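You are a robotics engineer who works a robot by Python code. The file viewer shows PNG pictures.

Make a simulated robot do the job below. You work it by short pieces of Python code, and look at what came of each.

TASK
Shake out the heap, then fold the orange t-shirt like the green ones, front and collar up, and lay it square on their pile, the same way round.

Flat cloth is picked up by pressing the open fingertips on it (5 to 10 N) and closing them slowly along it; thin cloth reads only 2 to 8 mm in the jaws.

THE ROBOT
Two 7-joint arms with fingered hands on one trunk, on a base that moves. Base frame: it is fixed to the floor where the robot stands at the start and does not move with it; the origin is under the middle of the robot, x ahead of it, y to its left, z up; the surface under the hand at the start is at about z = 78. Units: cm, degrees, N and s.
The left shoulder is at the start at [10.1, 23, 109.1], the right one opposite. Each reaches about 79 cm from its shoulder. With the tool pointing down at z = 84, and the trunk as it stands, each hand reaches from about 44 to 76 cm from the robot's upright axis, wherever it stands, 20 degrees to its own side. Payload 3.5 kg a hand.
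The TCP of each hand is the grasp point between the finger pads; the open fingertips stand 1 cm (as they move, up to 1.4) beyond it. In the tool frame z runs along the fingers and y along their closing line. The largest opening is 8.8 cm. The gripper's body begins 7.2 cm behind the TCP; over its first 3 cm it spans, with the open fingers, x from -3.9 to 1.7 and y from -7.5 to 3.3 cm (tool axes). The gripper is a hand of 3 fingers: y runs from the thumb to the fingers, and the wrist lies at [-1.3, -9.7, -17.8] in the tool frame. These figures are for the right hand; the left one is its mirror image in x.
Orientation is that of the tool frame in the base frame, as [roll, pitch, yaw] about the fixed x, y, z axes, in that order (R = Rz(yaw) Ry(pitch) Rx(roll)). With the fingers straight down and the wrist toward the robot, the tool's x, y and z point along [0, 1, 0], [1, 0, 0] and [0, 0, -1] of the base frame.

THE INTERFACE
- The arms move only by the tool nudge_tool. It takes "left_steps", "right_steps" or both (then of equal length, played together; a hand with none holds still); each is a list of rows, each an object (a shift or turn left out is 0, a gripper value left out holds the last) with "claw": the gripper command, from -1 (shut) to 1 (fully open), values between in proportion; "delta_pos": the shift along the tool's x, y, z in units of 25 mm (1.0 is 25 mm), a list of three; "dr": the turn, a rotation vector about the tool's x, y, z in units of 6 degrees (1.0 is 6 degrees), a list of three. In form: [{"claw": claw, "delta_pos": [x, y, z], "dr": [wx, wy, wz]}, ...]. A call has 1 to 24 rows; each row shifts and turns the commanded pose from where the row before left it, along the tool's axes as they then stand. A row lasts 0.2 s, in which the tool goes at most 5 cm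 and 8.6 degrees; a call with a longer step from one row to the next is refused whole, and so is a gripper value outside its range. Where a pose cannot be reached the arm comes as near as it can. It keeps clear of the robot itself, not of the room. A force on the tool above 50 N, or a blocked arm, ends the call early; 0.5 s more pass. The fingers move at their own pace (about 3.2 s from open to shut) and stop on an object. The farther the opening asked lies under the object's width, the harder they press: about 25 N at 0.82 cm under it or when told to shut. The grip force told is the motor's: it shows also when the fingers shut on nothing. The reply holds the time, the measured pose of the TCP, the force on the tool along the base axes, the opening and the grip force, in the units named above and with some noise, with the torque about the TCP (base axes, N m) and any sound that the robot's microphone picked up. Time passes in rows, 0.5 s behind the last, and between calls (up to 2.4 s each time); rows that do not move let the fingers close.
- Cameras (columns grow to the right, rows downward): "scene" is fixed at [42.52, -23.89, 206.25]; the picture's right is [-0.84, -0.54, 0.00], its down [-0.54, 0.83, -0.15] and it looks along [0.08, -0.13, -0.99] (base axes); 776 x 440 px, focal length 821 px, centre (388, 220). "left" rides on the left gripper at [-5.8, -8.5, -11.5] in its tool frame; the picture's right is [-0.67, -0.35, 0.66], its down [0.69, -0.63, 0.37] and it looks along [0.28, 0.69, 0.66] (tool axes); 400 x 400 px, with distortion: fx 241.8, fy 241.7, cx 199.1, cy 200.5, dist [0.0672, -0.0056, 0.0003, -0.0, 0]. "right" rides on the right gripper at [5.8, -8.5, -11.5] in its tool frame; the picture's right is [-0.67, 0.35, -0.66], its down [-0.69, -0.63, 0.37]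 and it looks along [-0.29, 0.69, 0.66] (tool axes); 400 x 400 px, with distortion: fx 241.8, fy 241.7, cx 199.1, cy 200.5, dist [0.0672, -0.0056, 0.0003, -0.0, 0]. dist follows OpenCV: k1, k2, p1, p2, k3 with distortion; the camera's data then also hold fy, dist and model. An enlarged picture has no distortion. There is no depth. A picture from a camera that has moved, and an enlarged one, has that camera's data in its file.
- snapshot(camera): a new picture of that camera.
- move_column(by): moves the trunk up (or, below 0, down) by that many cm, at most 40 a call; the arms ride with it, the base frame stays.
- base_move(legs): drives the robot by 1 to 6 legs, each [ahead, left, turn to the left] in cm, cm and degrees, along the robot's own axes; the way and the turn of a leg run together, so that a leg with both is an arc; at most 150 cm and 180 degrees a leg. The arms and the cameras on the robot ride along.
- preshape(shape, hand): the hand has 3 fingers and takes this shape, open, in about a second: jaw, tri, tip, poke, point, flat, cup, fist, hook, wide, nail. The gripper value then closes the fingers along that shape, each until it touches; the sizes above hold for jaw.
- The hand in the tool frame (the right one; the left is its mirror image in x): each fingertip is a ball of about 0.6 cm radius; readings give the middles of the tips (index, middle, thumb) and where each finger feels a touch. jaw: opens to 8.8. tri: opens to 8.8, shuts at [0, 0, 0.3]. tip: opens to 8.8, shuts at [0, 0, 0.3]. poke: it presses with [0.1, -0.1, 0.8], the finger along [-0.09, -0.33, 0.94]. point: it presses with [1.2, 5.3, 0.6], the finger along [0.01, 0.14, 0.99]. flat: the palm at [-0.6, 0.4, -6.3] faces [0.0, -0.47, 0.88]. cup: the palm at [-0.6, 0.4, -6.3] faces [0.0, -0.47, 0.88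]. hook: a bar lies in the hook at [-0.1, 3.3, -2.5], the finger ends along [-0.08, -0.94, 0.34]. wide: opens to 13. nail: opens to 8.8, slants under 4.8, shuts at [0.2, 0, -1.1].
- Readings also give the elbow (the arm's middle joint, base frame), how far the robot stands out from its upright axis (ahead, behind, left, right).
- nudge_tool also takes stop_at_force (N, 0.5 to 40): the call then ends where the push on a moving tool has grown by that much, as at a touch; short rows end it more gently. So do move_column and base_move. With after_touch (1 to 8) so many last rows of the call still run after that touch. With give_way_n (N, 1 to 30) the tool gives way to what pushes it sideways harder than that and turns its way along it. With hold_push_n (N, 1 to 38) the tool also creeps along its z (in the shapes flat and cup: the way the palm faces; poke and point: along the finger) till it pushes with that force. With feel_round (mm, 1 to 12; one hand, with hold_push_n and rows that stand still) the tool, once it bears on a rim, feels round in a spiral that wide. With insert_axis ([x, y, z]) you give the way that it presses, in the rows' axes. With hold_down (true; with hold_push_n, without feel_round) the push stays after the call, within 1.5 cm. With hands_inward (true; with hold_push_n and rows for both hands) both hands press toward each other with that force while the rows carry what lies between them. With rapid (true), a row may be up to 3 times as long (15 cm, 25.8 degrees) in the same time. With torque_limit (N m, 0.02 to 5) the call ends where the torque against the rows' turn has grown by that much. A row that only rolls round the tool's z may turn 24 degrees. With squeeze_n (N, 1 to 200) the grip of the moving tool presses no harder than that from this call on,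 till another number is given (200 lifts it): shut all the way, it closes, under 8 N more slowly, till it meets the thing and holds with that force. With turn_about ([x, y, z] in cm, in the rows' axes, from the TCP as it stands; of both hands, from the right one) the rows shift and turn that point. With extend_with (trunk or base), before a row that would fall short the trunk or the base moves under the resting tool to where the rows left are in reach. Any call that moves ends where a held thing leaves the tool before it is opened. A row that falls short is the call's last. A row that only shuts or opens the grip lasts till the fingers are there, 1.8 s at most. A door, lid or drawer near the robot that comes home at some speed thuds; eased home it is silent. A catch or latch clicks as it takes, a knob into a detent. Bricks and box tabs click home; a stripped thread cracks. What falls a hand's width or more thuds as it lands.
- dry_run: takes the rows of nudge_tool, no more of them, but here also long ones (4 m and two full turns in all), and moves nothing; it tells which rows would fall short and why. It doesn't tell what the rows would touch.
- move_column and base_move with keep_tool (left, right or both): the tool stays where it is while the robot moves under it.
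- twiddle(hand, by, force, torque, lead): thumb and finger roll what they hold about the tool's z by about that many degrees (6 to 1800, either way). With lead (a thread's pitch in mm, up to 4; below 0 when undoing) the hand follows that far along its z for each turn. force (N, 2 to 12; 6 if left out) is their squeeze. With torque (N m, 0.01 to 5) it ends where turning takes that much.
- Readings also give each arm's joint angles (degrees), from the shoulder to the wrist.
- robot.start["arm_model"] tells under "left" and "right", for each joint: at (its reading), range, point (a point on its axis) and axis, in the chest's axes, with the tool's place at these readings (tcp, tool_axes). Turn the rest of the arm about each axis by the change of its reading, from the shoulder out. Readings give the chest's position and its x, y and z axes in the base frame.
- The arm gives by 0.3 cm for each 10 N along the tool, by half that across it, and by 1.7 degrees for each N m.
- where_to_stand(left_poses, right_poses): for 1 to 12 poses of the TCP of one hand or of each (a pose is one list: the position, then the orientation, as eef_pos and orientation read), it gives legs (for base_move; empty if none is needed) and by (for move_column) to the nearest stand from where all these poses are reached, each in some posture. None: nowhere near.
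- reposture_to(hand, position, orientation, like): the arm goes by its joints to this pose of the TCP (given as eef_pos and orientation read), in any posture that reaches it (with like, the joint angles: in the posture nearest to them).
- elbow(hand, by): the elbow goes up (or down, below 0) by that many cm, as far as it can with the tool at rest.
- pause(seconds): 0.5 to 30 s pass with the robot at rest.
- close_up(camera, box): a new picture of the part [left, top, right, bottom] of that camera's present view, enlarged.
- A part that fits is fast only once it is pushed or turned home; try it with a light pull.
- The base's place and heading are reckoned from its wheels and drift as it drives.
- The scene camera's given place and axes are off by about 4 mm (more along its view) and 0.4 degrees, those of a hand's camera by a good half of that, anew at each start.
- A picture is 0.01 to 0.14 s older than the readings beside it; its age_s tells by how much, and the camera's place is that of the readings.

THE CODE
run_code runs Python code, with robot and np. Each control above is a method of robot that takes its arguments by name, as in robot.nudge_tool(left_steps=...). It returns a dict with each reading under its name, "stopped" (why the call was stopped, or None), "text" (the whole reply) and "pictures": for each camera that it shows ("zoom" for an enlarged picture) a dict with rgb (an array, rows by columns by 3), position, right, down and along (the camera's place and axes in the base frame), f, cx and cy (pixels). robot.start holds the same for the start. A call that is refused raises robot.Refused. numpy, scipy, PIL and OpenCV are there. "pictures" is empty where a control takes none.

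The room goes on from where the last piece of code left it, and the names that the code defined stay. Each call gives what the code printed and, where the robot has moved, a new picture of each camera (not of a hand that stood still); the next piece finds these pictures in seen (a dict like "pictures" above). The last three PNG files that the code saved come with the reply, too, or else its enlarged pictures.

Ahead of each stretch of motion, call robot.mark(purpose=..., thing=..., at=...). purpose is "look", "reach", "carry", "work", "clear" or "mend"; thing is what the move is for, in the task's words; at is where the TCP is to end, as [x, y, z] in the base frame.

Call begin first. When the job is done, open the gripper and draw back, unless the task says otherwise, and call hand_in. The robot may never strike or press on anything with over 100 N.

Request:
begin()

```text
The code runs in /workdir/runs/start0.
clock: 0.0
left_eef_pos: [46.5, -4.66, 110.47]
left_orientation: [180.0, -0.1, 90.0]
left_ft_force: [0.0, 0.0, 0.0]
left_wrist_torque: [0.0, 0.0, 0.0]
left_width: 8.78
left_gripper_force: 0.0
left_shape: jaw
left_fingertips: [[-0.42, 4.89, 0.12], [0.81, 5.05, 0.28], [-0.01, -5.05, 0.12]]
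left_joint angles: [142.7, 41.0, -85.3, 100.7, 125.2, -101.5, 121.9]
left_elbow: [32.7, 25.3, 129.0]
right_eef_pos: [36.71, -43.7, 103.18]
right_orientation: [-179.9, -0.1, 90.0]
right_ft_force: [0.0, 0.0, 0.0]
right_wrist_torque: [0.0, 0.0, 0.0]
right_width: 8.78
right_gripper_force: 0.1
right_shape: jaw
right_fingertips: [[0.39, 4.89, 0.18], [-0.93, 4.99, 0.28], [-0.01, -5.05, 0.06]]
right_joint angles: [109.6, 138.8, -79.6, 130.2, 124.4, -75.9, 39.8]
right_elbow: [-0.8, -50.4, 115.2]
trunk travel left (down, up): [-15.2, 30.3]
robot x, y, heading: [-0.49, -0.04, -0.1]
stands out: [53.0, 23.0, 31.0, 58.0]
chest position: [4.53, -0.17, 106.88]
chest axes: [[0.9702, 0.0004, -0.2421], [0.0, 1.0, 0.0016], [0.2421, -0.0016, 0.9702]]
at 0 s; pictures: scene, right, left
```

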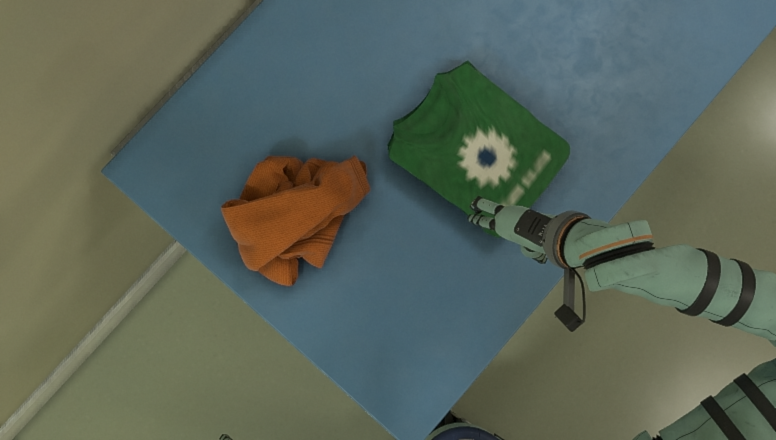

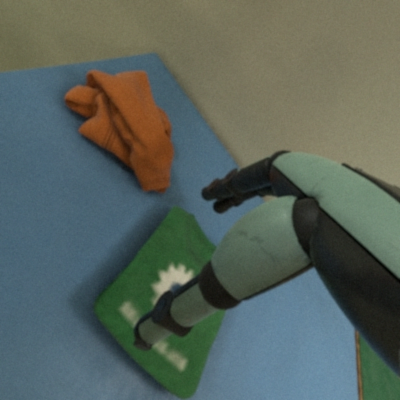

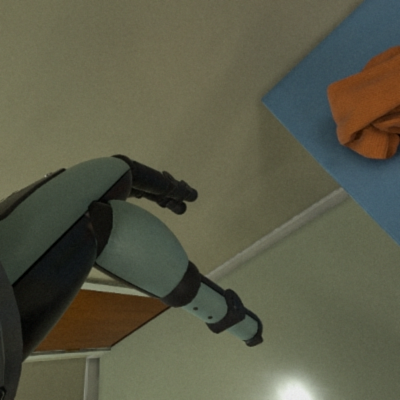

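```python
import cv2, json
from PIL import Image
print({k:(v if k not in('pictures','text') else None) for k,v in robot.start.items()})
for c,p in robot.start['pictures'].items():
    print(c,{k:v for k,v in p.items() if k!='rgb'})
def ray(p,u,v):
    x=(u-p['cx'])/p['f']; y=(v-p['cy'])/p.get('fy',p['f'])
    if p.get('dist') is not None:
        K=np.array([[p['f'],0,p['cx']],[0,p.get('fy',p['f']),p['cy']],[0,0,1]])
        x,y=cv2.undistortPoints(np.array([[[u,v]]],float),K,np.array(p['dist'],float))[0,0]
    return np.array(p['along'])+x*np.array(p['right'])+y*np.array(p['down'])
def hit(p,u,v,z=78):
    d=ray(p,u,v); o=np.array(p['position']); return o+d*(z-o[2])/d[2]
def proj(p,P):
    P=np.asarray(P,float)-np.array(p['position'])
    x=P@np.array(p['right']); y=P@np.array(p['down']); z=P@np.array(p['along'])
    x=x/z;y=y/z
    if p.get('dist') is not None:
        k1,k2,p1,p2,k3=p['dist']; r2=x*x+y*y
        rad=1+k1*r2+k2*r2**2+k3*r2**3
        x,y=x*rad+2*p1*x*y+p2*(r2+2*x*x), y*rad+p1*(r2+2*y*y)+2*p2*x*y
    return np.stack([x*p['f']+p['cx'],y*p.get('fy',p['f'])+p['cy']],-1)
def topdown(p,x0=10,x1=100,y0=-110,y1=20,z=78,s=8,name=None,grid=10):
    # picture: up = +x, left = +y
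    H=int((x1-x0)*s);W=int((y1-y0)*s)
    r,c=np.mgrid[0:H,0:W]
    P=np.stack([x1-r/s,y1-c/s,np.full(r.shape,z,float)],-1)
    uv=proj(p,P).astype(np.float32)
    im=cv2.remap(np.ascontiguousarray(p['rgb']),uv[...,0],uv[...,1],cv2.INTER_CUBIC)
    if grid:
        ov=im.copy()
        for x in range(int(np.ceil(x0/grid)*grid),int(x1)+1,grid):
            rr=int((x1-x)*s); cv2.line(ov,(0,rr),(W,rr),(255,255,255),1)
        for y in range(int(np.ceil(y0/grid)*grid),int(y1)+1,grid):
            cc=int((y1-y)*s); cv2.line(ov,(cc,0),(cc,H),(255,255,255),1)
        im=cv2.addWeighted(ov,0.25,im,0.75,0)
        for x in range(int(np.ceil(x0/grid)*grid),int(x1)+1,grid):
            rr=int((x1-x)*s); cv2.putText(im,str(x),(2,rr-2),0,0.4,(255,255,0),1)
        for y in range(int(np.ceil(y0/grid)*grid),int(y1)+1,grid):
            cc=int((y1-y)*s); cv2.putText(im,str(y),(cc+2,12),0,0.4,(255,255,0),1)
    if name: Image.fromarray(im).save(name)
    return im
S=robot.start['pictures']['scene']
for uv in [(102,172),(262,0),(400,440),(425,440),(776,25),(560,282)]:
    print(uv,hit(S,*uv).round(1))
topdown(S,name='td.png')
z=robot.close_up(camera='scene',box=[200,130,400,310]); Image.fromarray(z['pictures']['zoom']['rgb']).save('z1.png')
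z=robot.close_up(camera='scene',box=[370,50,590,250]); Image.fromarray(z['pictures']['zoom']['rgb']).save('z2.png')
print({k:v for k,v in z['pictures']['zoom'].items() if k!='rgb'}, z['pictures']['zoom']['rgb'].shape)
```

```text
{'stopped': None, 'text': None, 'clock': 0.0, 'left_eef_pos': [46.5, -4.66, 110.47], 'left_orientation': [180.0, -0.1, 90.0], 'left_ft_force': [0.0, 0.0, 0.0], 'left_wrist_torque': [0.0, 0.0, 0.0], 'left_width': 8.78, 'left_gripper_force': 0.0, 'left_shape': 'jaw', 'left_fingertips': [[-0.42, 4.89, 0.12], [0.81, 5.05, 0.28], [-0.01, -5.05, 0.12]], 'left_joint angles': [142.7, 41.0, -85.3, 100.7, 125.2, -101.5, 121.9], 'left_elbow': [32.7, 25.3, 129.0], 'right_eef_pos': [36.71, -43.7, 103.18], 'right_orientation': [-179.9, -0.1, 90.0], 'right_ft_force': [0.0, 0.0, 0.0], 'right_wrist_torque': [0.0, 0.0, 0.0], 'right_width': 8.78, 'right_gripper_force': 0.1, 'right_shape': 'jaw', 'right_fingertips': [[0.39, 4.89, 0.18], [-0.93, 4.99, 0.28], [-0.01, -5.05, 0.06]], 'right_joint angles': [109.6, 138.8, -79.6, 130.2, 124.4, -75.9, 39.8], 'right_elbow': [-0.8, -50.4, 115.2], 'trunk travel left (down, up)': [-15.2, 30.3], 'robot x, y, heading': [-0.49, -0.04, -0.1], 'stands out': [53.0, 23.0, 31.0, 58.0], 'chest position': [4.53, -0.17, 106.88], 'chest axes': [[0.9702, 0.0004, -0.2421], [0.0, 1.0, 0.0016], [0.2421, -0.0016, 0.9702]], 'pictures': None, 'arm_model': {'left': {'at': [142.7, 40.98, -85.29, 100.68, 125.23, -101.55, 121.93], 'range': [[-66.0, 170.0], [-23.0, 147.0], [-147.0, 147.0], [2.0, 144.0], [-164.0, 164.0], [-164.0, 164.0], [-172.0, 172.0]], 'point': [[3.69, 17.47, 0.04], [4.89, 23.16, 3.45], [9.88, 24.71, 10.82], [22.03, 25.49, 28.26], [24.35, 16.35, 30.01], [25.76, -3.0, 28.71], [30.04, -3.01, 25.25]], 'axis': [[0.0004, -0.9558, -0.294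], [-0.7971, -0.1779, 0.577], [-0.5523, -0.1713, -0.8158], [0.8145, 0.0977, -0.5719], [-0.0722, 0.9951, 0.0671], [-0.8502, 0.4584, -0.259], [-0.7785, 0.0018, 0.6276]], 'slides': [False, False, False, False, False, False, False], 'tcp': [39.49, -4.3, 13.83], 'tool_axes': [[0.0009, 1.0, -0.0017], [0.9698, -0.0005, 0.2441], [0.2441, -0.0018, -0.9698]]}, 'right': {'at': [109.58, 138.78, -79.61, 130.22, 124.41, -75.87, 39.76], 'range': [[-66.0, 170.0], [-23.0, 147.0], [-147.0, 147.0], [2.0, 144.0], [-164.0, 164.0], [-164.0, 164.0], [-172.0, 172.0]], 'point': [[3.67, -17.13, 0.09], [5.54, -23.08, 2.65], [1.08, -30.89, 3.41], [-7.24, -50.17, 6.87], [1.02, -50.14, 11.74], [18.02, -44.6, 19.37], [22.3, -44.61, 15.92]], 'axis': [[-0.0012, -0.9549, 0.297], [0.3375, -0.28, -0.8987], [-0.4942, -0.8653, 0.084], [-0.4764, 0.3504, 0.8064], [0.8744, 0.2849, 0.3928], [0.7363, -0.6664, 0.1177], [0.7782, -0.0018, -0.6281]], 'slides': [False, False, False, False, False, False, False], 'tcp': [31.75, -43.37, 4.48], 'tool_axes': [[0.0011, 1.0, -0.0014], [0.9699, -0.0007, 0.2435], [0.2435, -0.0016, -0.9699]]}}}
scene {'position': array([ 42.52, -23.89, 206.25]), 'right': array([-0.8386, -0.5447,  0.    ]), 'down': array([-0.5386,  0.8292, -0.1493]), 'along': array([ 0.0813, -0.1252, -0.9888]), 'f': 821.1, 'cx': 388.0, 'cy': 220.0, 'age_s': 0.036}
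right {'position': array([ 28.19, -37.89, 114.61]), 'right': array([ 0.3496, -0.6706,  0.6543]), 'down': array([-0.6312, -0.6847, -0.3644]), 'along': array([ 0.6924, -0.2856, -0.6627]), 'f': 241.8, 'cx': 199.1, 'cy': 200.5, 'fy': 241.7, 'dist': array([ 0.0672, -0.0056,  0.0003, -0.    ,  0.    ]), 'model': 'radial', 'age_s': 0.028}
left {'position': array([ 38.12, -10.51, 121.91]), 'right': array([-0.3503, -0.6694, -0.6551]), 'down': array([-0.6297,  0.6862, -0.3643]), 'along': array([ 0.6934,  0.2849, -0.6619]), 'f': 241.8, 'cx': 199.1, 'cy': 200.5, 'fy': 241.7, 'dist': array([ 0.0672, -0.0056,  0.0003, -0.    ,  0.    ]), 'model': 'radial', 'age_s': 0.042}
(102, 172) [ 95.5 -21.8  78. ]
(262, 0) [ 90.4 -59.5  78. ]
(400, 440) [ 33.1 -12.8  78. ]
(425, 440) [ 30.  -14.9  78. ]
(776, 25) [  17.4 -101.9   78. ]
(560, 282) [ 25.2 -46.5  78. ]
{'position': array([ 42.52, -23.89, 206.25]), 'right': array([-0.8386, -0.5447,  0.    ]), 'down': array([-0.5386,  0.8292, -0.1493]), 'along': array([ 0.0813, -0.1252, -0.9888]), 'f': 1806.3, 'cx': 185.6, 'cy': 374.0, 'age_s': 0.036} (440, 776, 3)
at 0 s; pictures: td.png, z1.png, z2.png
```

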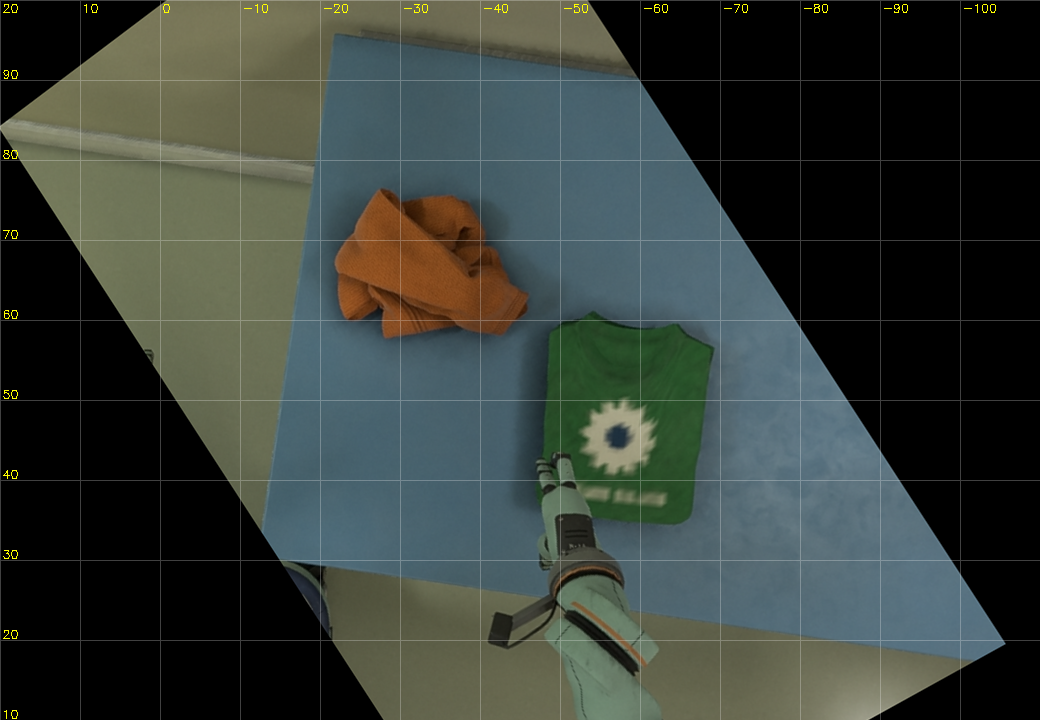

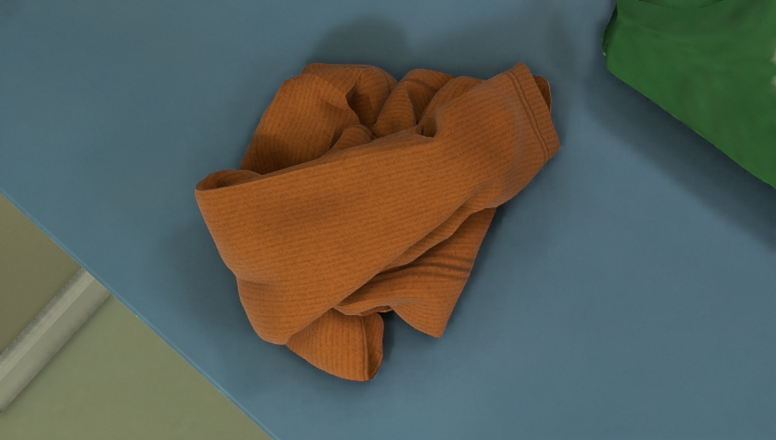

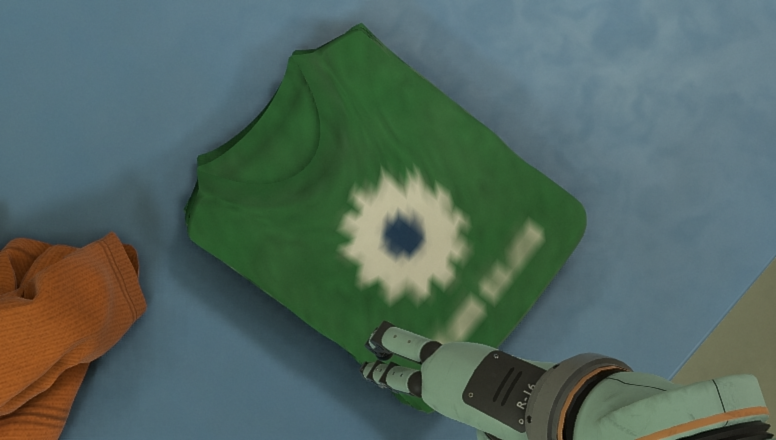

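```python
R0=robot.start['pictures']['right'];L0=robot.start['pictures']['left']
def tri(obs):
    A=np.zeros((3,3));b=np.zeros(3)
    for p,u,v in obs:
        d=ray(p,u,v);d/=np.linalg.norm(d);M=np.eye(3)-np.outer(d,d);A+=M;b+=M@np.array(p['position'])
    X=np.linalg.solve(A,b)
    return X,[np.round(proj(p,X)-[u,v],1) for p,u,v in obs]
print(tri([(S,102,172),(R0,157,53),(L0,262,99)]))
topdown(R0,x0=10,x1=110,y0=-170,y1=10,s=6,name='td.png')
z=robot.close_up(camera='right',box=[200,200,400,400]); Image.fromarray(z['pictures']['zoom']['rgb']).save('z1.png')
z=robot.close_up(camera='right',box=[50,50,230,230]); Image.fromarray(z['pictures']['zoom']['rgb']).save('z2.png')
```

```text
(array([ 95.901205  , -21.87987945,  76.91852567]), [array([ 0.7, -0.4]), array([-1.1,  0.4]), array([-0.8, -0.9])])
at 0 s; pictures: td.png, z1.png, z2.png
```

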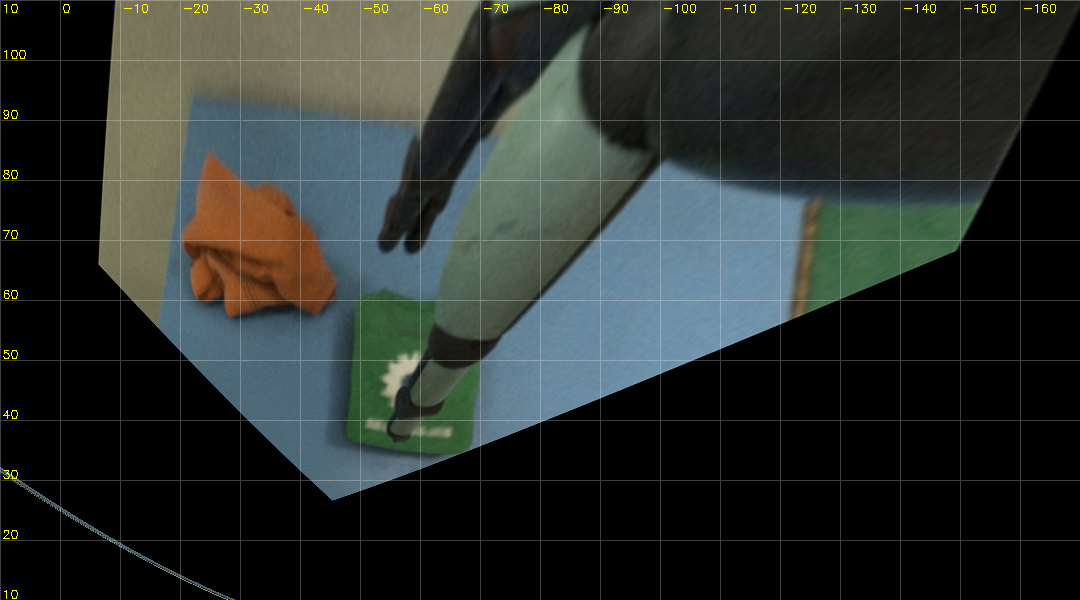

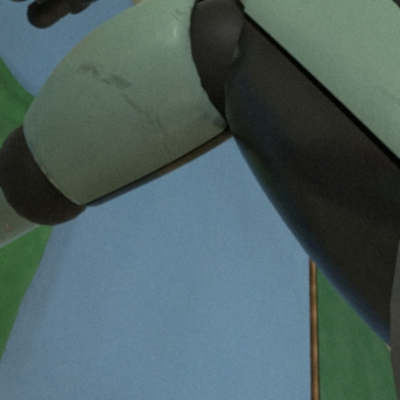

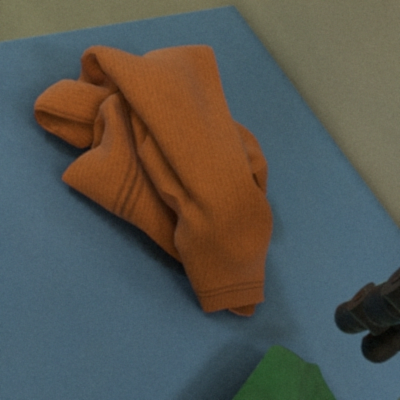

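```python
def zoom(cam,box,name,scale=1,gamma=1.0):
    z=robot.close_up(camera=cam,box=box)['pictures']['zoom']
    im=z['rgb']
    if gamma!=1: im=(255*(im/255.)**gamma).astype(np.uint8)
    if scale!=1: im=cv2.resize(im,None,fx=scale,fy=scale,interpolation=cv2.INTER_CUBIC)
    if name: Image.fromarray(im).save(name)
    return z
ZA=zoom('scene',[215,145,385,225],'z1.png',1.6,0.75)
ZB=zoom('scene',[215,210,365,295],'z2.png',1.6,0.75)
ZC=zoom('left',[310,55,400,165],'z3.png',2.2,0.75)
```

```text
at 0 s; pictures: z1.png, z2.png, z3.png
```

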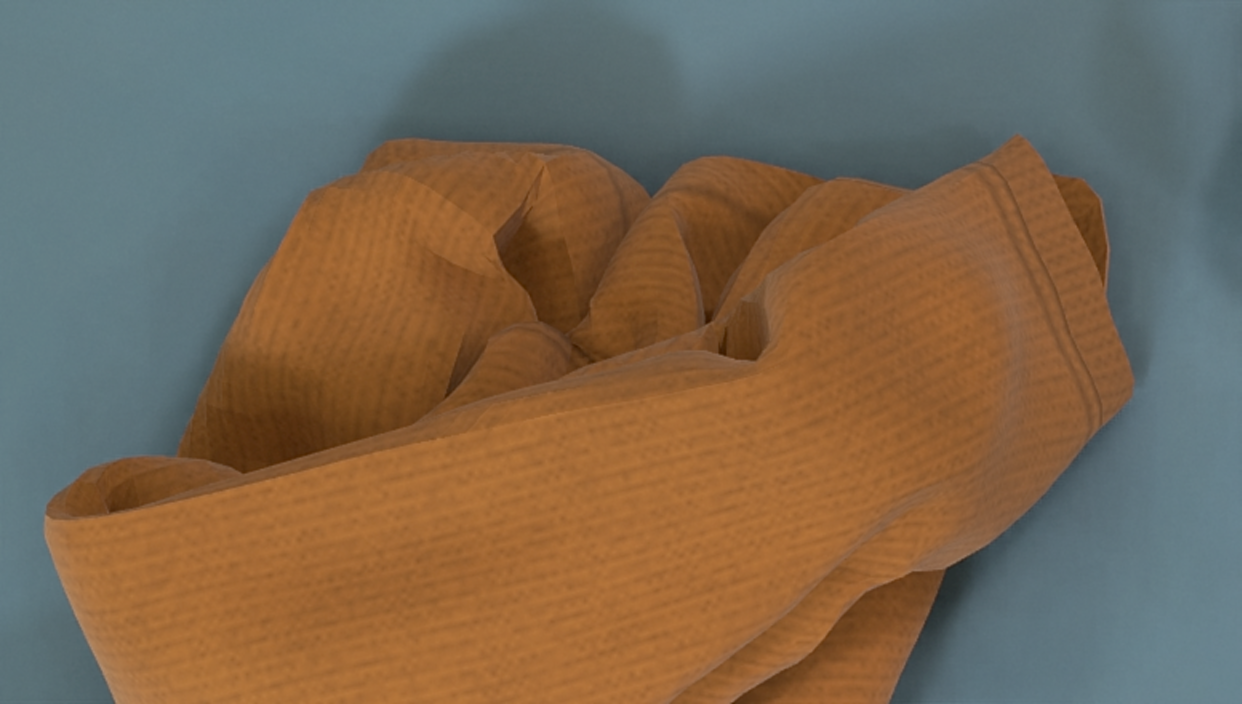

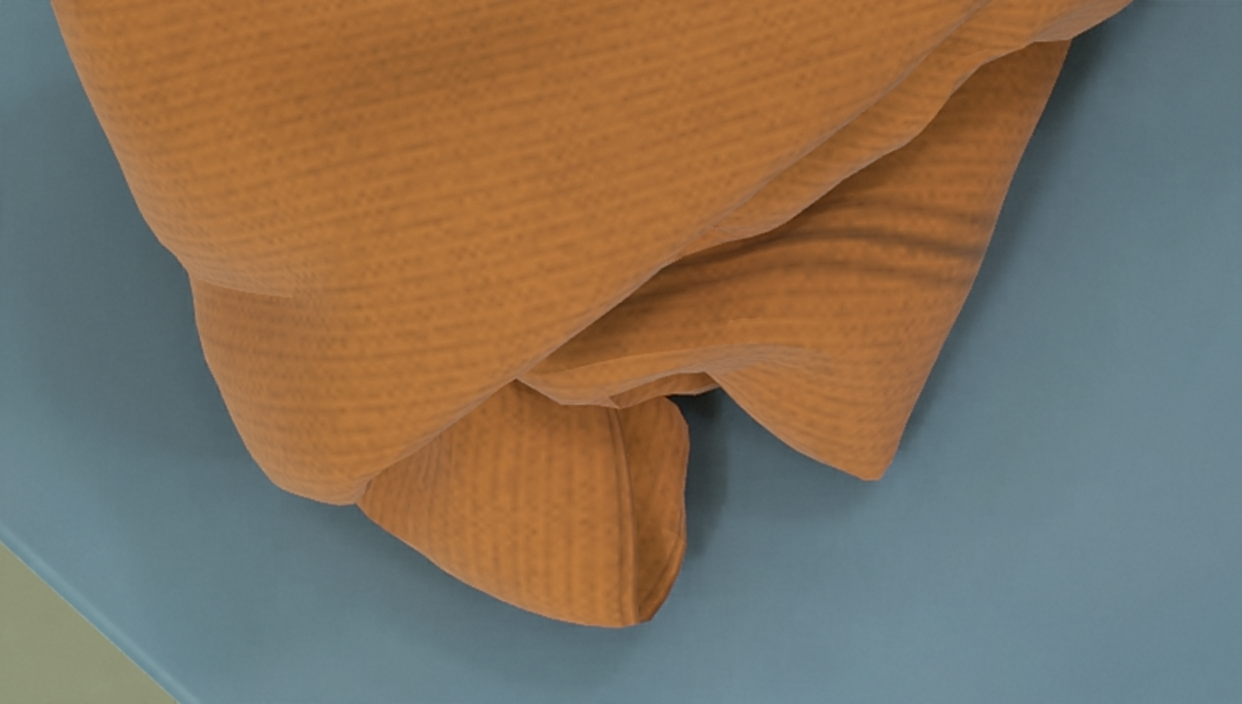

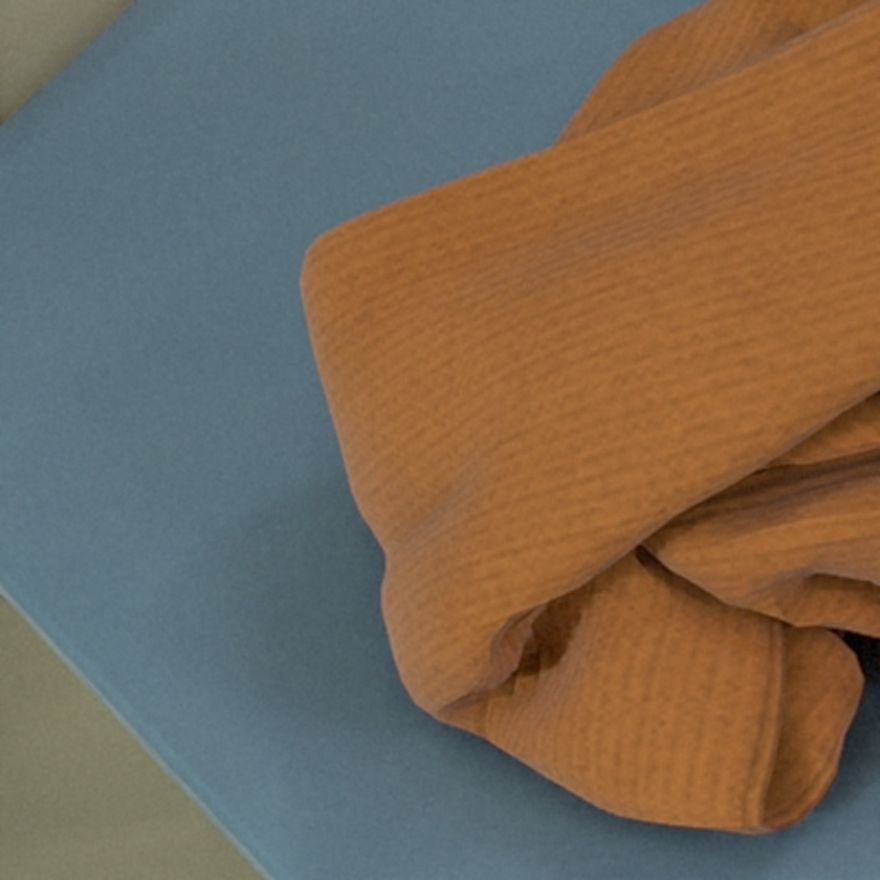

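```python
ZD=zoom('right',[60,60,160,160],'z1.png',2.4,0.8)
ZE=zoom('right',[105,115,190,200],'z2.png',2.4,0.8)
ZF=zoom('right',[70,200,270,400],'z3.png',2.4,0.8)
```

```text
at 0 s; pictures: z1.png, z2.png, z3.png
```

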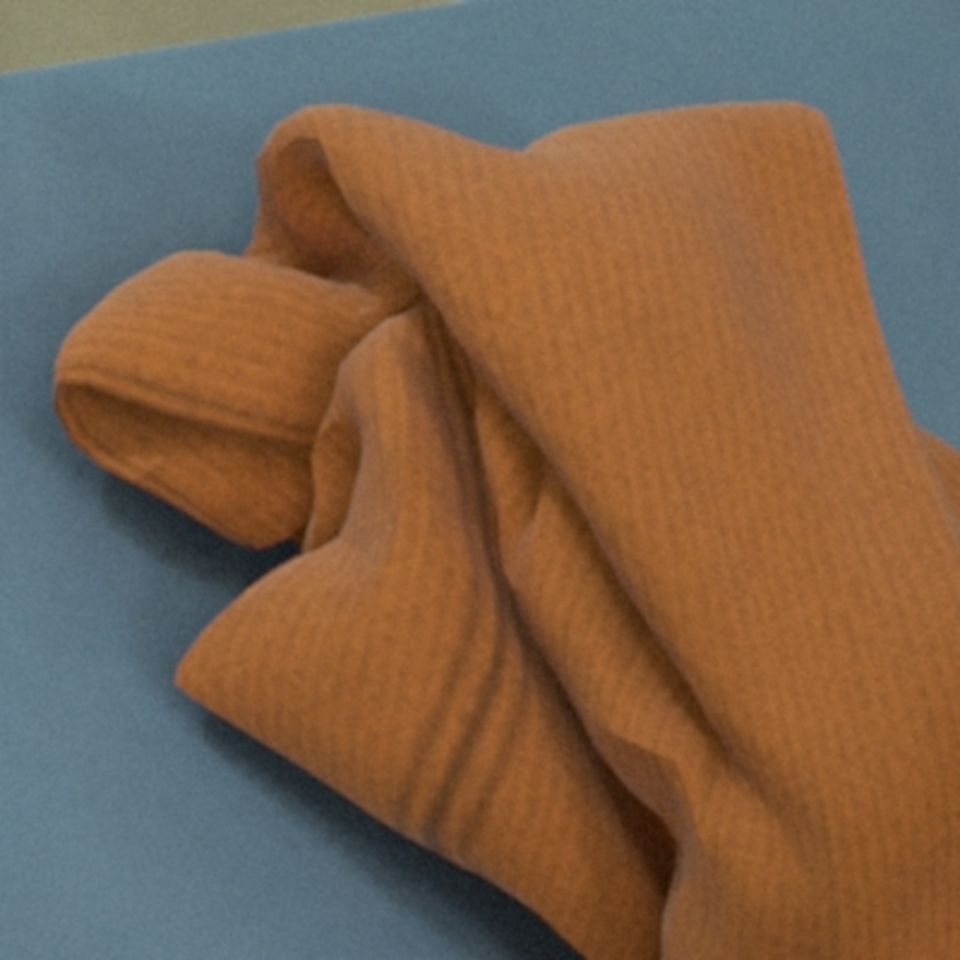

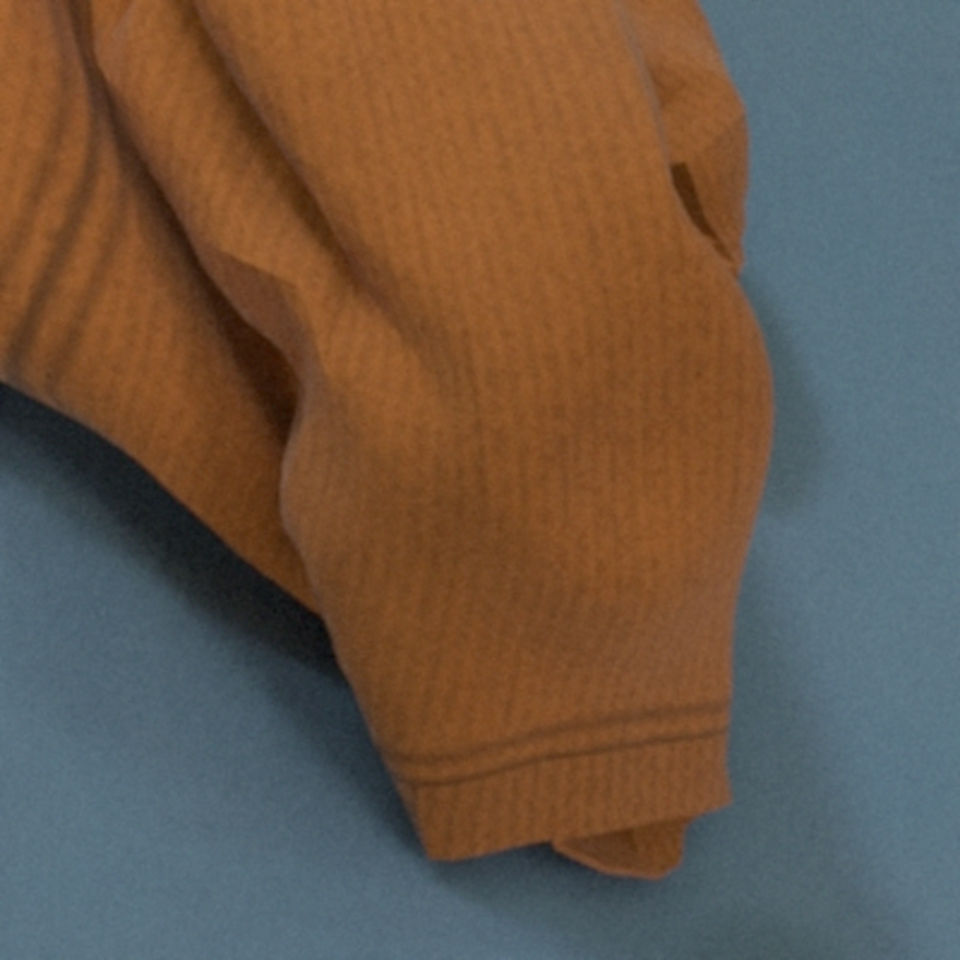

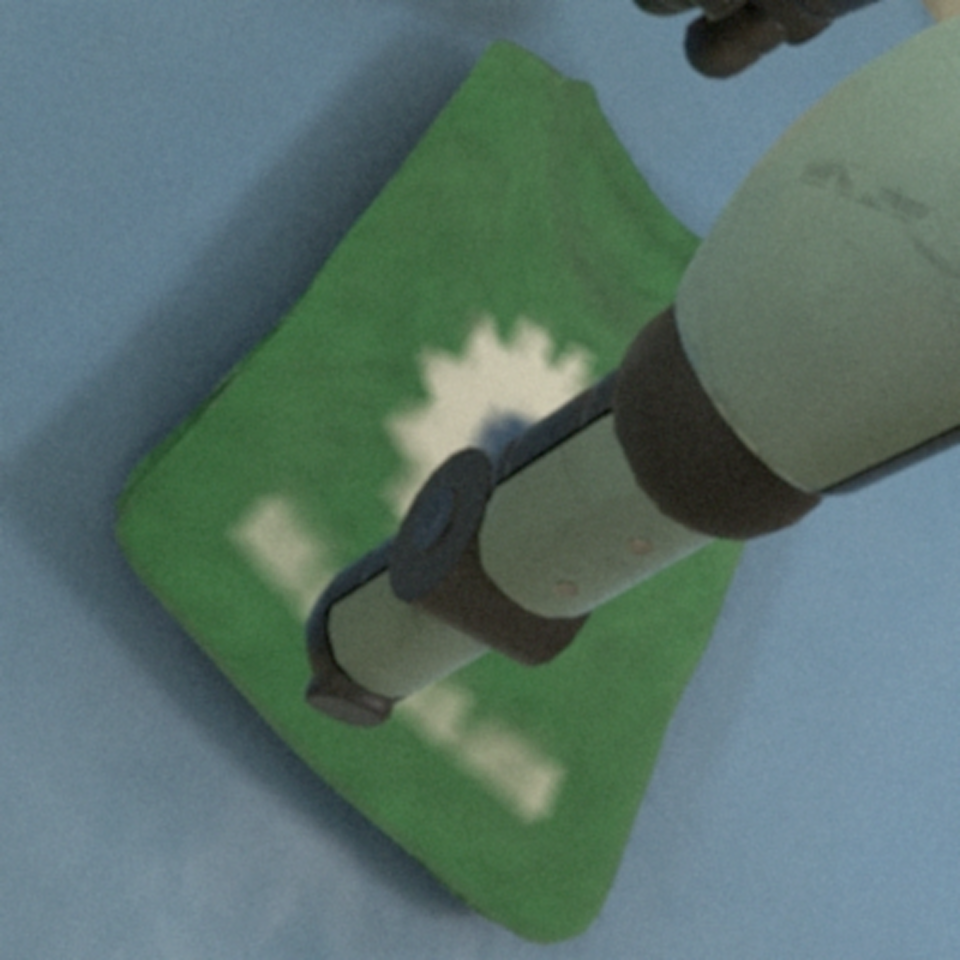

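```python
from scipy.spatial.transform import Rotation as Rot, Slerp
def sc(z,u,v,s): return (z,u/s,v/s)
print('hem near',tri([sc(ZA,1135,390,1.6),sc(ZE,432,860,2.4)]))
print('hem far',tri([sc(ZA,1020,135,1.6),sc(ZE,732,803,2.4)]))
print('hem low',tri([sc(ZA,1095,182,1.6),sc(ZE,680,870,2.4)]))
print('pointy',tri([sc(ZB,878,480,1.6),sc(ZD,176,683,2.4)]))
print('sleeve l',tri([sc(ZB,637,622,1.6),sc(ZD,58,380,2.4),sc(ZC,765,828,2.2)]))
print('sleeve r',tri([sc(ZB,612,410,1.6),sc(ZD,314,440,2.4),sc(ZC,782,625,2.2)]))
print('top corner',tri([sc(ZA,48,520,1.6),sc(ZD,822,112,2.4),sc(ZC,312,245,2.2)]))
ZG=zoom('scene',[370,50,590,250],None)
print('pile TL',tri([(ZG,190,237),sc(ZF,497,42,2.4)]))
print('pile neckL',tri([(ZG,197,158),sc(ZF,590,85,2.4)]))
print('pile BR',tri([(ZG,585,212),sc(ZF,575,935,2.4)]))
print('gear top',tri([(ZG,339,222),sc(ZF,487,315,2.4)]))
zoom('scene',[380,380,520,440],'z1.png',1.3,0.7)
zoom('scene',[540,200,776,440],'z2.png',1.3,0.8)
zoom('left',[0,250,150,400],'z3.png',1.5,0.8)
```

```text
hem near (array([ 58.13443265, -42.81897087,  77.04378734]), [array([ 0.9, -1.3]), array([-1.1, -0.9])])
hem far (array([ 63.23899482, -46.15426806,  77.93536283]), [array([ 2.5, -3.1]), array([-2.4, -2.1])])
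hem low (array([ 61.3119355 , -46.17679135,  77.75248713]), [array([ 2.1, -2.6]), array([-2.1, -1.8])])
pointy (array([ 57.77052278, -28.02848865,  77.38563182]), [array([-0.2,  1.6]), array([1.2, 0.5])])
sleeve l (array([ 59.64149794, -23.38270088,  78.84728173]), [array([8.6, 4.2]), array([2.7, 3. ]), array([-8.9, -1.1])])
sleeve r (array([ 62.1859684 , -26.47915892,  79.72275408]), [array([8.2, 1.3]), array([1.8, 1.5]), array([-7.9,  0.7])])
top corner (array([ 74.33061607, -27.34621455,  84.51130307]), [array([ 6.6, -0.6]), array([-1.3,  2.1]), array([-6.5, -0.6])])
pile TL (array([ 57.95217672, -48.47958453,  80.42619293]), [array([ 1.9, -2.1]), array([-1.6, -1.5])])
pile neckL (array([ 60.89353079, -53.65475533,  79.24877583]), [array([-0.3,  0.4]), array([0.2, 0.2])])
pile BR (array([ 34.98050163, -65.1717737 ,  81.07446087]), [array([6.1, 0.4]), array([-0.6, -7.6])])
gear top (array([ 49.91011894, -55.28618153,  77.99382561]), [array([-3.4,  2.6]), array([2.1, 2.8])])
at 0 s; pictures: z1.png, z2.png, z3.png
```

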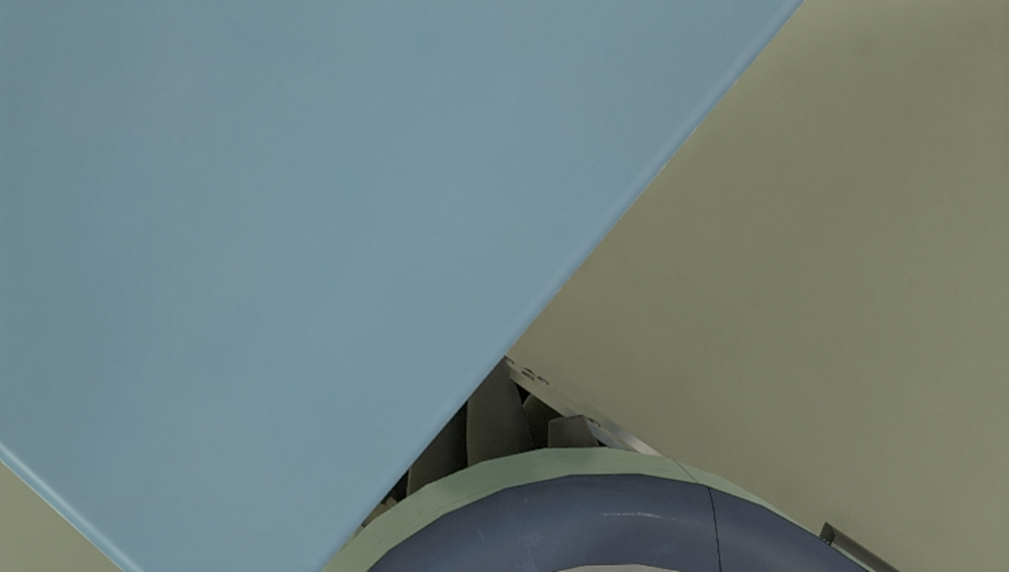

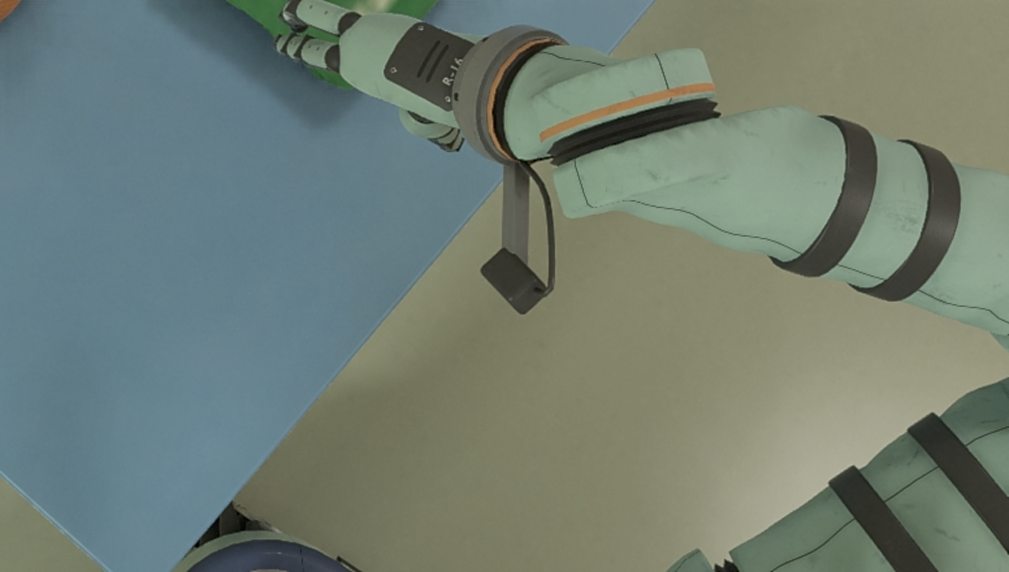

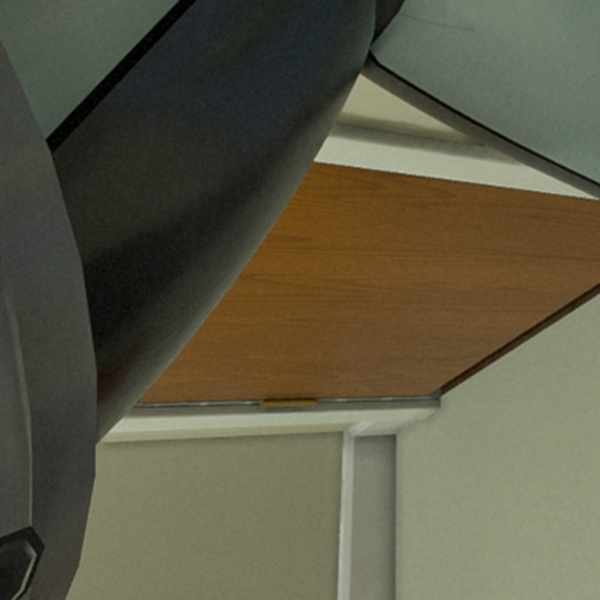

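```python
from scipy.interpolate import PchipInterpolator, CubicSpline
RD=np.array([[0,1,0],[1,0,0],[0,0,-1.]]).T
def ori(yaw=0,pitch=0,roll=0):
    return Rot.from_euler('z',yaw,degrees=True).as_matrix()@Rot.from_euler('y',-pitch,degrees=True).as_matrix()@Rot.from_euler('x',roll,degrees=True).as_matrix()@RD
def rpy(R): return list(Rot.from_matrix(R).as_euler('xyz',degrees=True))
ST={'r':robot.start}
CL={'left':1.0,'right':1.0}
def pose(h):
    r=ST['r']; return np.array(r[h+'_eef_pos'],float),Rot.from_euler('xyz',r[h+'_orientation'],degrees=True).as_matrix()
def claw_w(w): return float(np.clip(2*w/8.8-1,-1,1))
def samples(h,keys,n,ease=True,start=None):
    """keys: (frac, pos, R or None, claw or None); smooth path through them"""
    p0,R0_=start if start is not None else pose(h)
    ts=[0];P=[p0];Rs=[R0_];C=[CL[h]]
    for k in keys:
        ts.append(k[0]);P.append(np.array(k[1],float) if k[1] is not None else P[-1])
        Rs.append(k[2] if len(k)>2 and k[2] is not None else Rs[-1]);C.append(k[3] if len(k)>3 and k[3] is not None else C[-1])
    ts=np.array(ts,float);s=np.linspace(0,1,n+1)
    if ease:
        a=min(0.25,2.5/n); g=np.linspace(0,1,2001); vel=np.minimum(1,np.minimum(g,1-g)/a+0.15); cum=np.r_[0,np.cumsum((vel[1:]+vel[:-1])/2)]; s=np.interp(s,g,cum/cum[-1])
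    pp=PchipInterpolator(ts,np.array(P))(s) if len(ts)>2 else np.array([P[0]+(P[1]-P[0])*x for x in s])
    RR=Slerp(ts,Rot.from_matrix(Rs))(np.clip(s,0,1)).as_matrix()
    return pp,RR,np.interp(s,ts,C)
def torows(pp,RR,cc,setclaw=True):
    rows=[]
    for i in range(1,len(pp)):
        d=RR[i-1].T@(pp[i]-pp[i-1])/2.5; w=Rot.from_matrix(RR[i-1].T@RR[i]).as_rotvec(degrees=True)/6
        row={'delta_pos':[round(float(x),4) for x in d],'dr':[round(float(x),4) for x in w]}
        if setclaw: row['claw']=round(float(cc[i]),3)
        rows.append(row)
    return rows
def rowmax(rows): return max(np.linalg.norm(r['delta_pos'])*2.5 for r in rows),max(np.linalg.norm(r['dr'])*6 for r in rows)
def show(r):
    for h in('left','right'):
        print(h,r[h+'_eef_pos'],r[h+'_orientation'],'F',r[h+'_ft_force'],'w',r[h+'_width'],'g',r[h+'_gripper_force'],'elb',r[h+'_elbow'],'q',r[h+'_joint angles'])
    print('t',r['clock'],'stopped',r['stopped'],'base',r['robot x, y, heading'],'chest',r['chest position'],'trunk',r['trunk travel left (down, up)'])
    ex=[l for l in r['text'].split('\n') if not l.startswith(('left_','right_','clock','trunk travel','robot x','stands out','chest '))]
    if ex: print('  |',' | '.join(ex))
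def build(left=None,right=None,n=None,v=4.0,w=7.5,ease=True):
    K={h:k for h,k in(('left',left),('right',right)) if k}
    for m in ([n] if n else range(2,200)):
        out={h:torows(*samples(h,k,m,ease)) for h,k in K.items()}
        if n or all(rowmax(x)[0]<=v and rowmax(x)[1]<=w for x in out.values()): break
    return out
def dry(left=None,right=None,n=None,**kw):
    o=build(left,right,n,**kw); m=len(next(iter(o.values())))
    if m>24: o=build(left,right,24)
    r=robot.dry_run(**{h+'_steps':x for h,x in o.items()}); print(m,'rows;',r['text']); return r
def play(o,quiet=False,**kw):
    m=len(next(iter(o.values()))); k=int(np.ceil(m/24)); cuts=np.linspace(0,m,k+1).round().astype(int)
    for a,b in zip(cuts[:-1],cuts[1:]):
        r=robot.nudge_tool(**{h+'_steps':x[a:b] for h,x in o.items()},**kw); ST['r']=r
        for h,x in o.items():
            cs=[y['claw'] for y in x[a:b] if 'claw' in y]
            if cs: CL[h]=cs[-1]
        if r['stopped']: break
    if not quiet: show(r)
    return r
def go(left=None,right=None,n=None,v=4.0,w=7.5,ease=True,quiet=False,**kw):
    return play(build(left,right,n,v,w,ease),quiet,**kw)
TA=np.radians(-8.22); TO=np.array([30.4,-12.4,0]); TR=Rot.from_euler('z',TA).as_matrix(); TY=np.degrees(TA)
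def T(u,v,z=78): return TO+TR@np.array([u,v,z],float)
def Ti(p): return TR.T@(np.array(p,float)-TO)
for nm,uv in dict(near=(1135,390),far=(1020,135),low=(1095,182),hump=(790,300),side=(940,570)).items():
    print(nm,hit(ZA,uv[0]/1.6,uv[1]/1.6,78.3).round(1),hit(R0,*{'near':(143.3,191.2),'far':(169.8,186.1),'low':(165.2,192)}.get(nm,(0,0)),78.3).round(1))
dry(right=[(0.7,[59,-42.5,90],ori(-30)),(1,[60.8,-42.6,80],ori(-30))])
```

```text
near [ 58.  -42.6  78.3] [ 57.1 -42.7  78.3]
far [ 63.2 -45.9  78.3] [ 62.9 -46.1  78.3]
low [ 61.2 -46.   78.3] [ 60.8 -46.1  78.3]
hump [ 65.4 -40.2  78.3] [65.7 -6.6 78.3]
side [ 59.3 -37.   78.3] [65.7 -6.6 78.3]
14 rows; every row is in reach
right fingertips at the last pose, as now bent (base frame): [[65.2, -44.6, 80.0], [64.6, -45.8, 79.9], [56.4, -40.0, 80.1]]
at 0 s; pictures: scene
```

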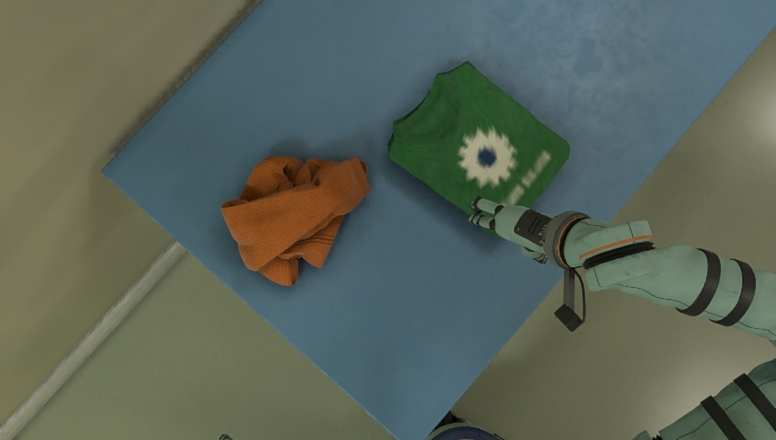

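```python
robot.mark(purpose='reach',thing='orange t-shirt (hem corner on the heap)',at=[59.4,-41.5,78.8])
r=go(right=[(0.6,[54,-42,95],ori(-22),claw_w(4.2)),(1,[59.4,-41.5,85],ori(-30),claw_w(4.2))])
print(r['right_fingertips'])
ZA=zoom('right',[90,130,330,370],'z1.png',2.2,0.8)
```

```text
left [46.53, -4.65, 110.49] [-179.9, -0.1, 90.0] F [-0.9, 1.1, -1.8] w 8.78 g 0.0 elb [32.7, 25.3, 129.1] q [142.8, 41.0, -85.3, 100.7, 125.4, -101.6, 122.0]
right [59.31, -41.48, 85.2] [179.9, 0.0, 59.9] F [0.8, -0.5, -0.9] w 4.13 g 0.0 elb [25.3, -49.4, 112.3] q [90.6, 86.8, -88.9, 100.4, 77.6, -68.0, 98.0]
t 3.4 stopped None base [-0.49, -0.04, -0.1] chest [4.64, -0.16, 106.89] trunk [-15.2, 30.3]
  | right joints allow a turn about the tool's z of: [100.0, -130.0]
[[0.48, 2.63, 0.32], [-0.89, 2.71, 0.29], [-0.02, -2.76, 0.23]]
at 3 s; pictures: scene, right, z1.png
```

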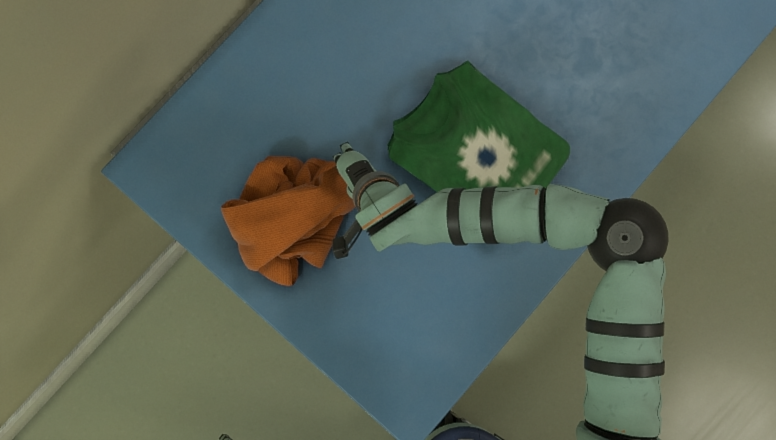

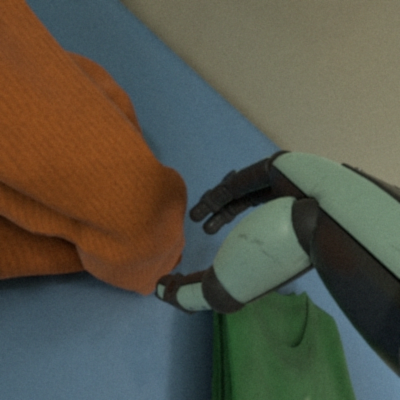

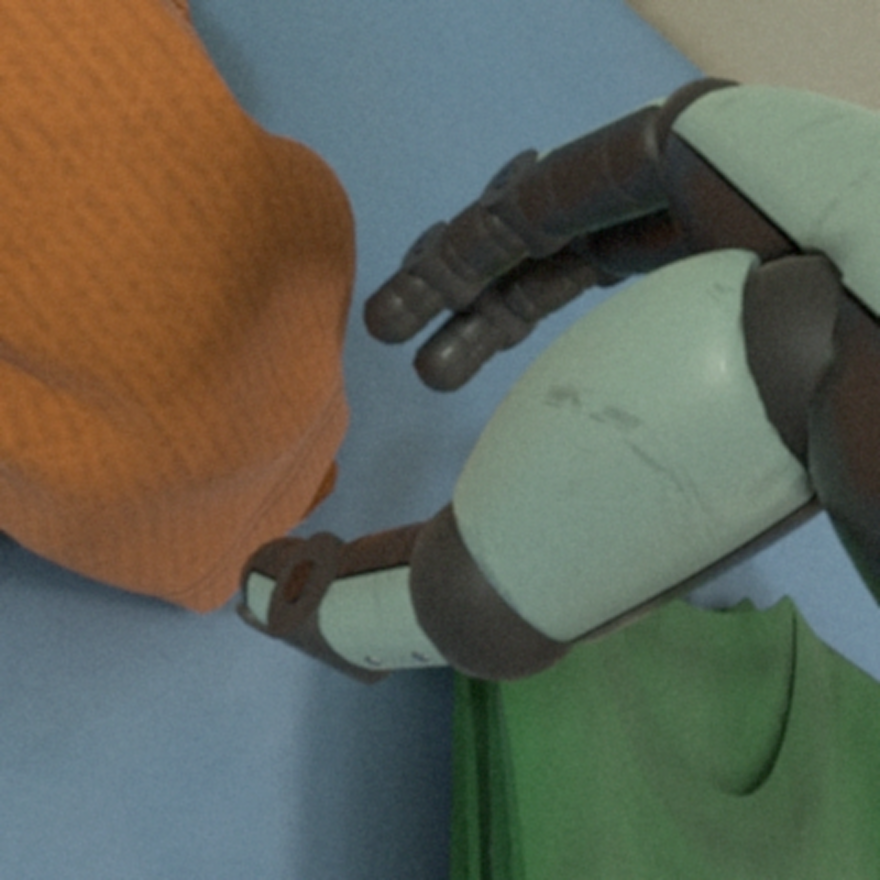

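```python
print(tri([sc(ZA,203,612,2.2),sc(ZE,432,860,2.4)]))
print(tri([sc(ZA,203,612,2.2),(S,369.6,190.0)]))
print(tri([sc(ZA,349,415,2.2),sc(ZE,732,803,2.4)]))
def mark_pts(z,pts,name,scale=2.2,gamma=0.8):
    im=(255*(z['rgb']/255.)**gamma).astype(np.uint8); im=cv2.resize(im,None,fx=scale,fy=scale,interpolation=cv2.INTER_CUBIC)
    for P in pts:
        u,v=proj(z,P)*scale; cv2.circle(im,(int(u),int(v)),6,(255,0,255),2)
    Image.fromarray(im).save(name)
def tips(h,p=None,R=None):
    p0,R0_=pose(h); p=p0 if p is None else np.array(p); R=R0_ if R is None else R
    return [p+R@np.array(t) for t in ST['r'][h+'_fingertips']]
mark_pts(ZA,tips('right')+[np.r_[t[:2],78] for t in tips('right')],'z1.png')
```

```text
(array([ 57.23848186, -42.70760473,  78.14628243]), [array([ 0.5, -0.3]), array([-0.7, -0. ])])
(array([ 57.63088813, -42.50900827,  78.4817595 ]), [array([  1. , -10.1]), array([2.4, 1.5])])
(array([ 62.00952349, -45.98143049,  79.17504738]), [array([ 0.7, -0.5]), array([-1.1,  0.2])])
at 3 s; pictures: z1.png
```

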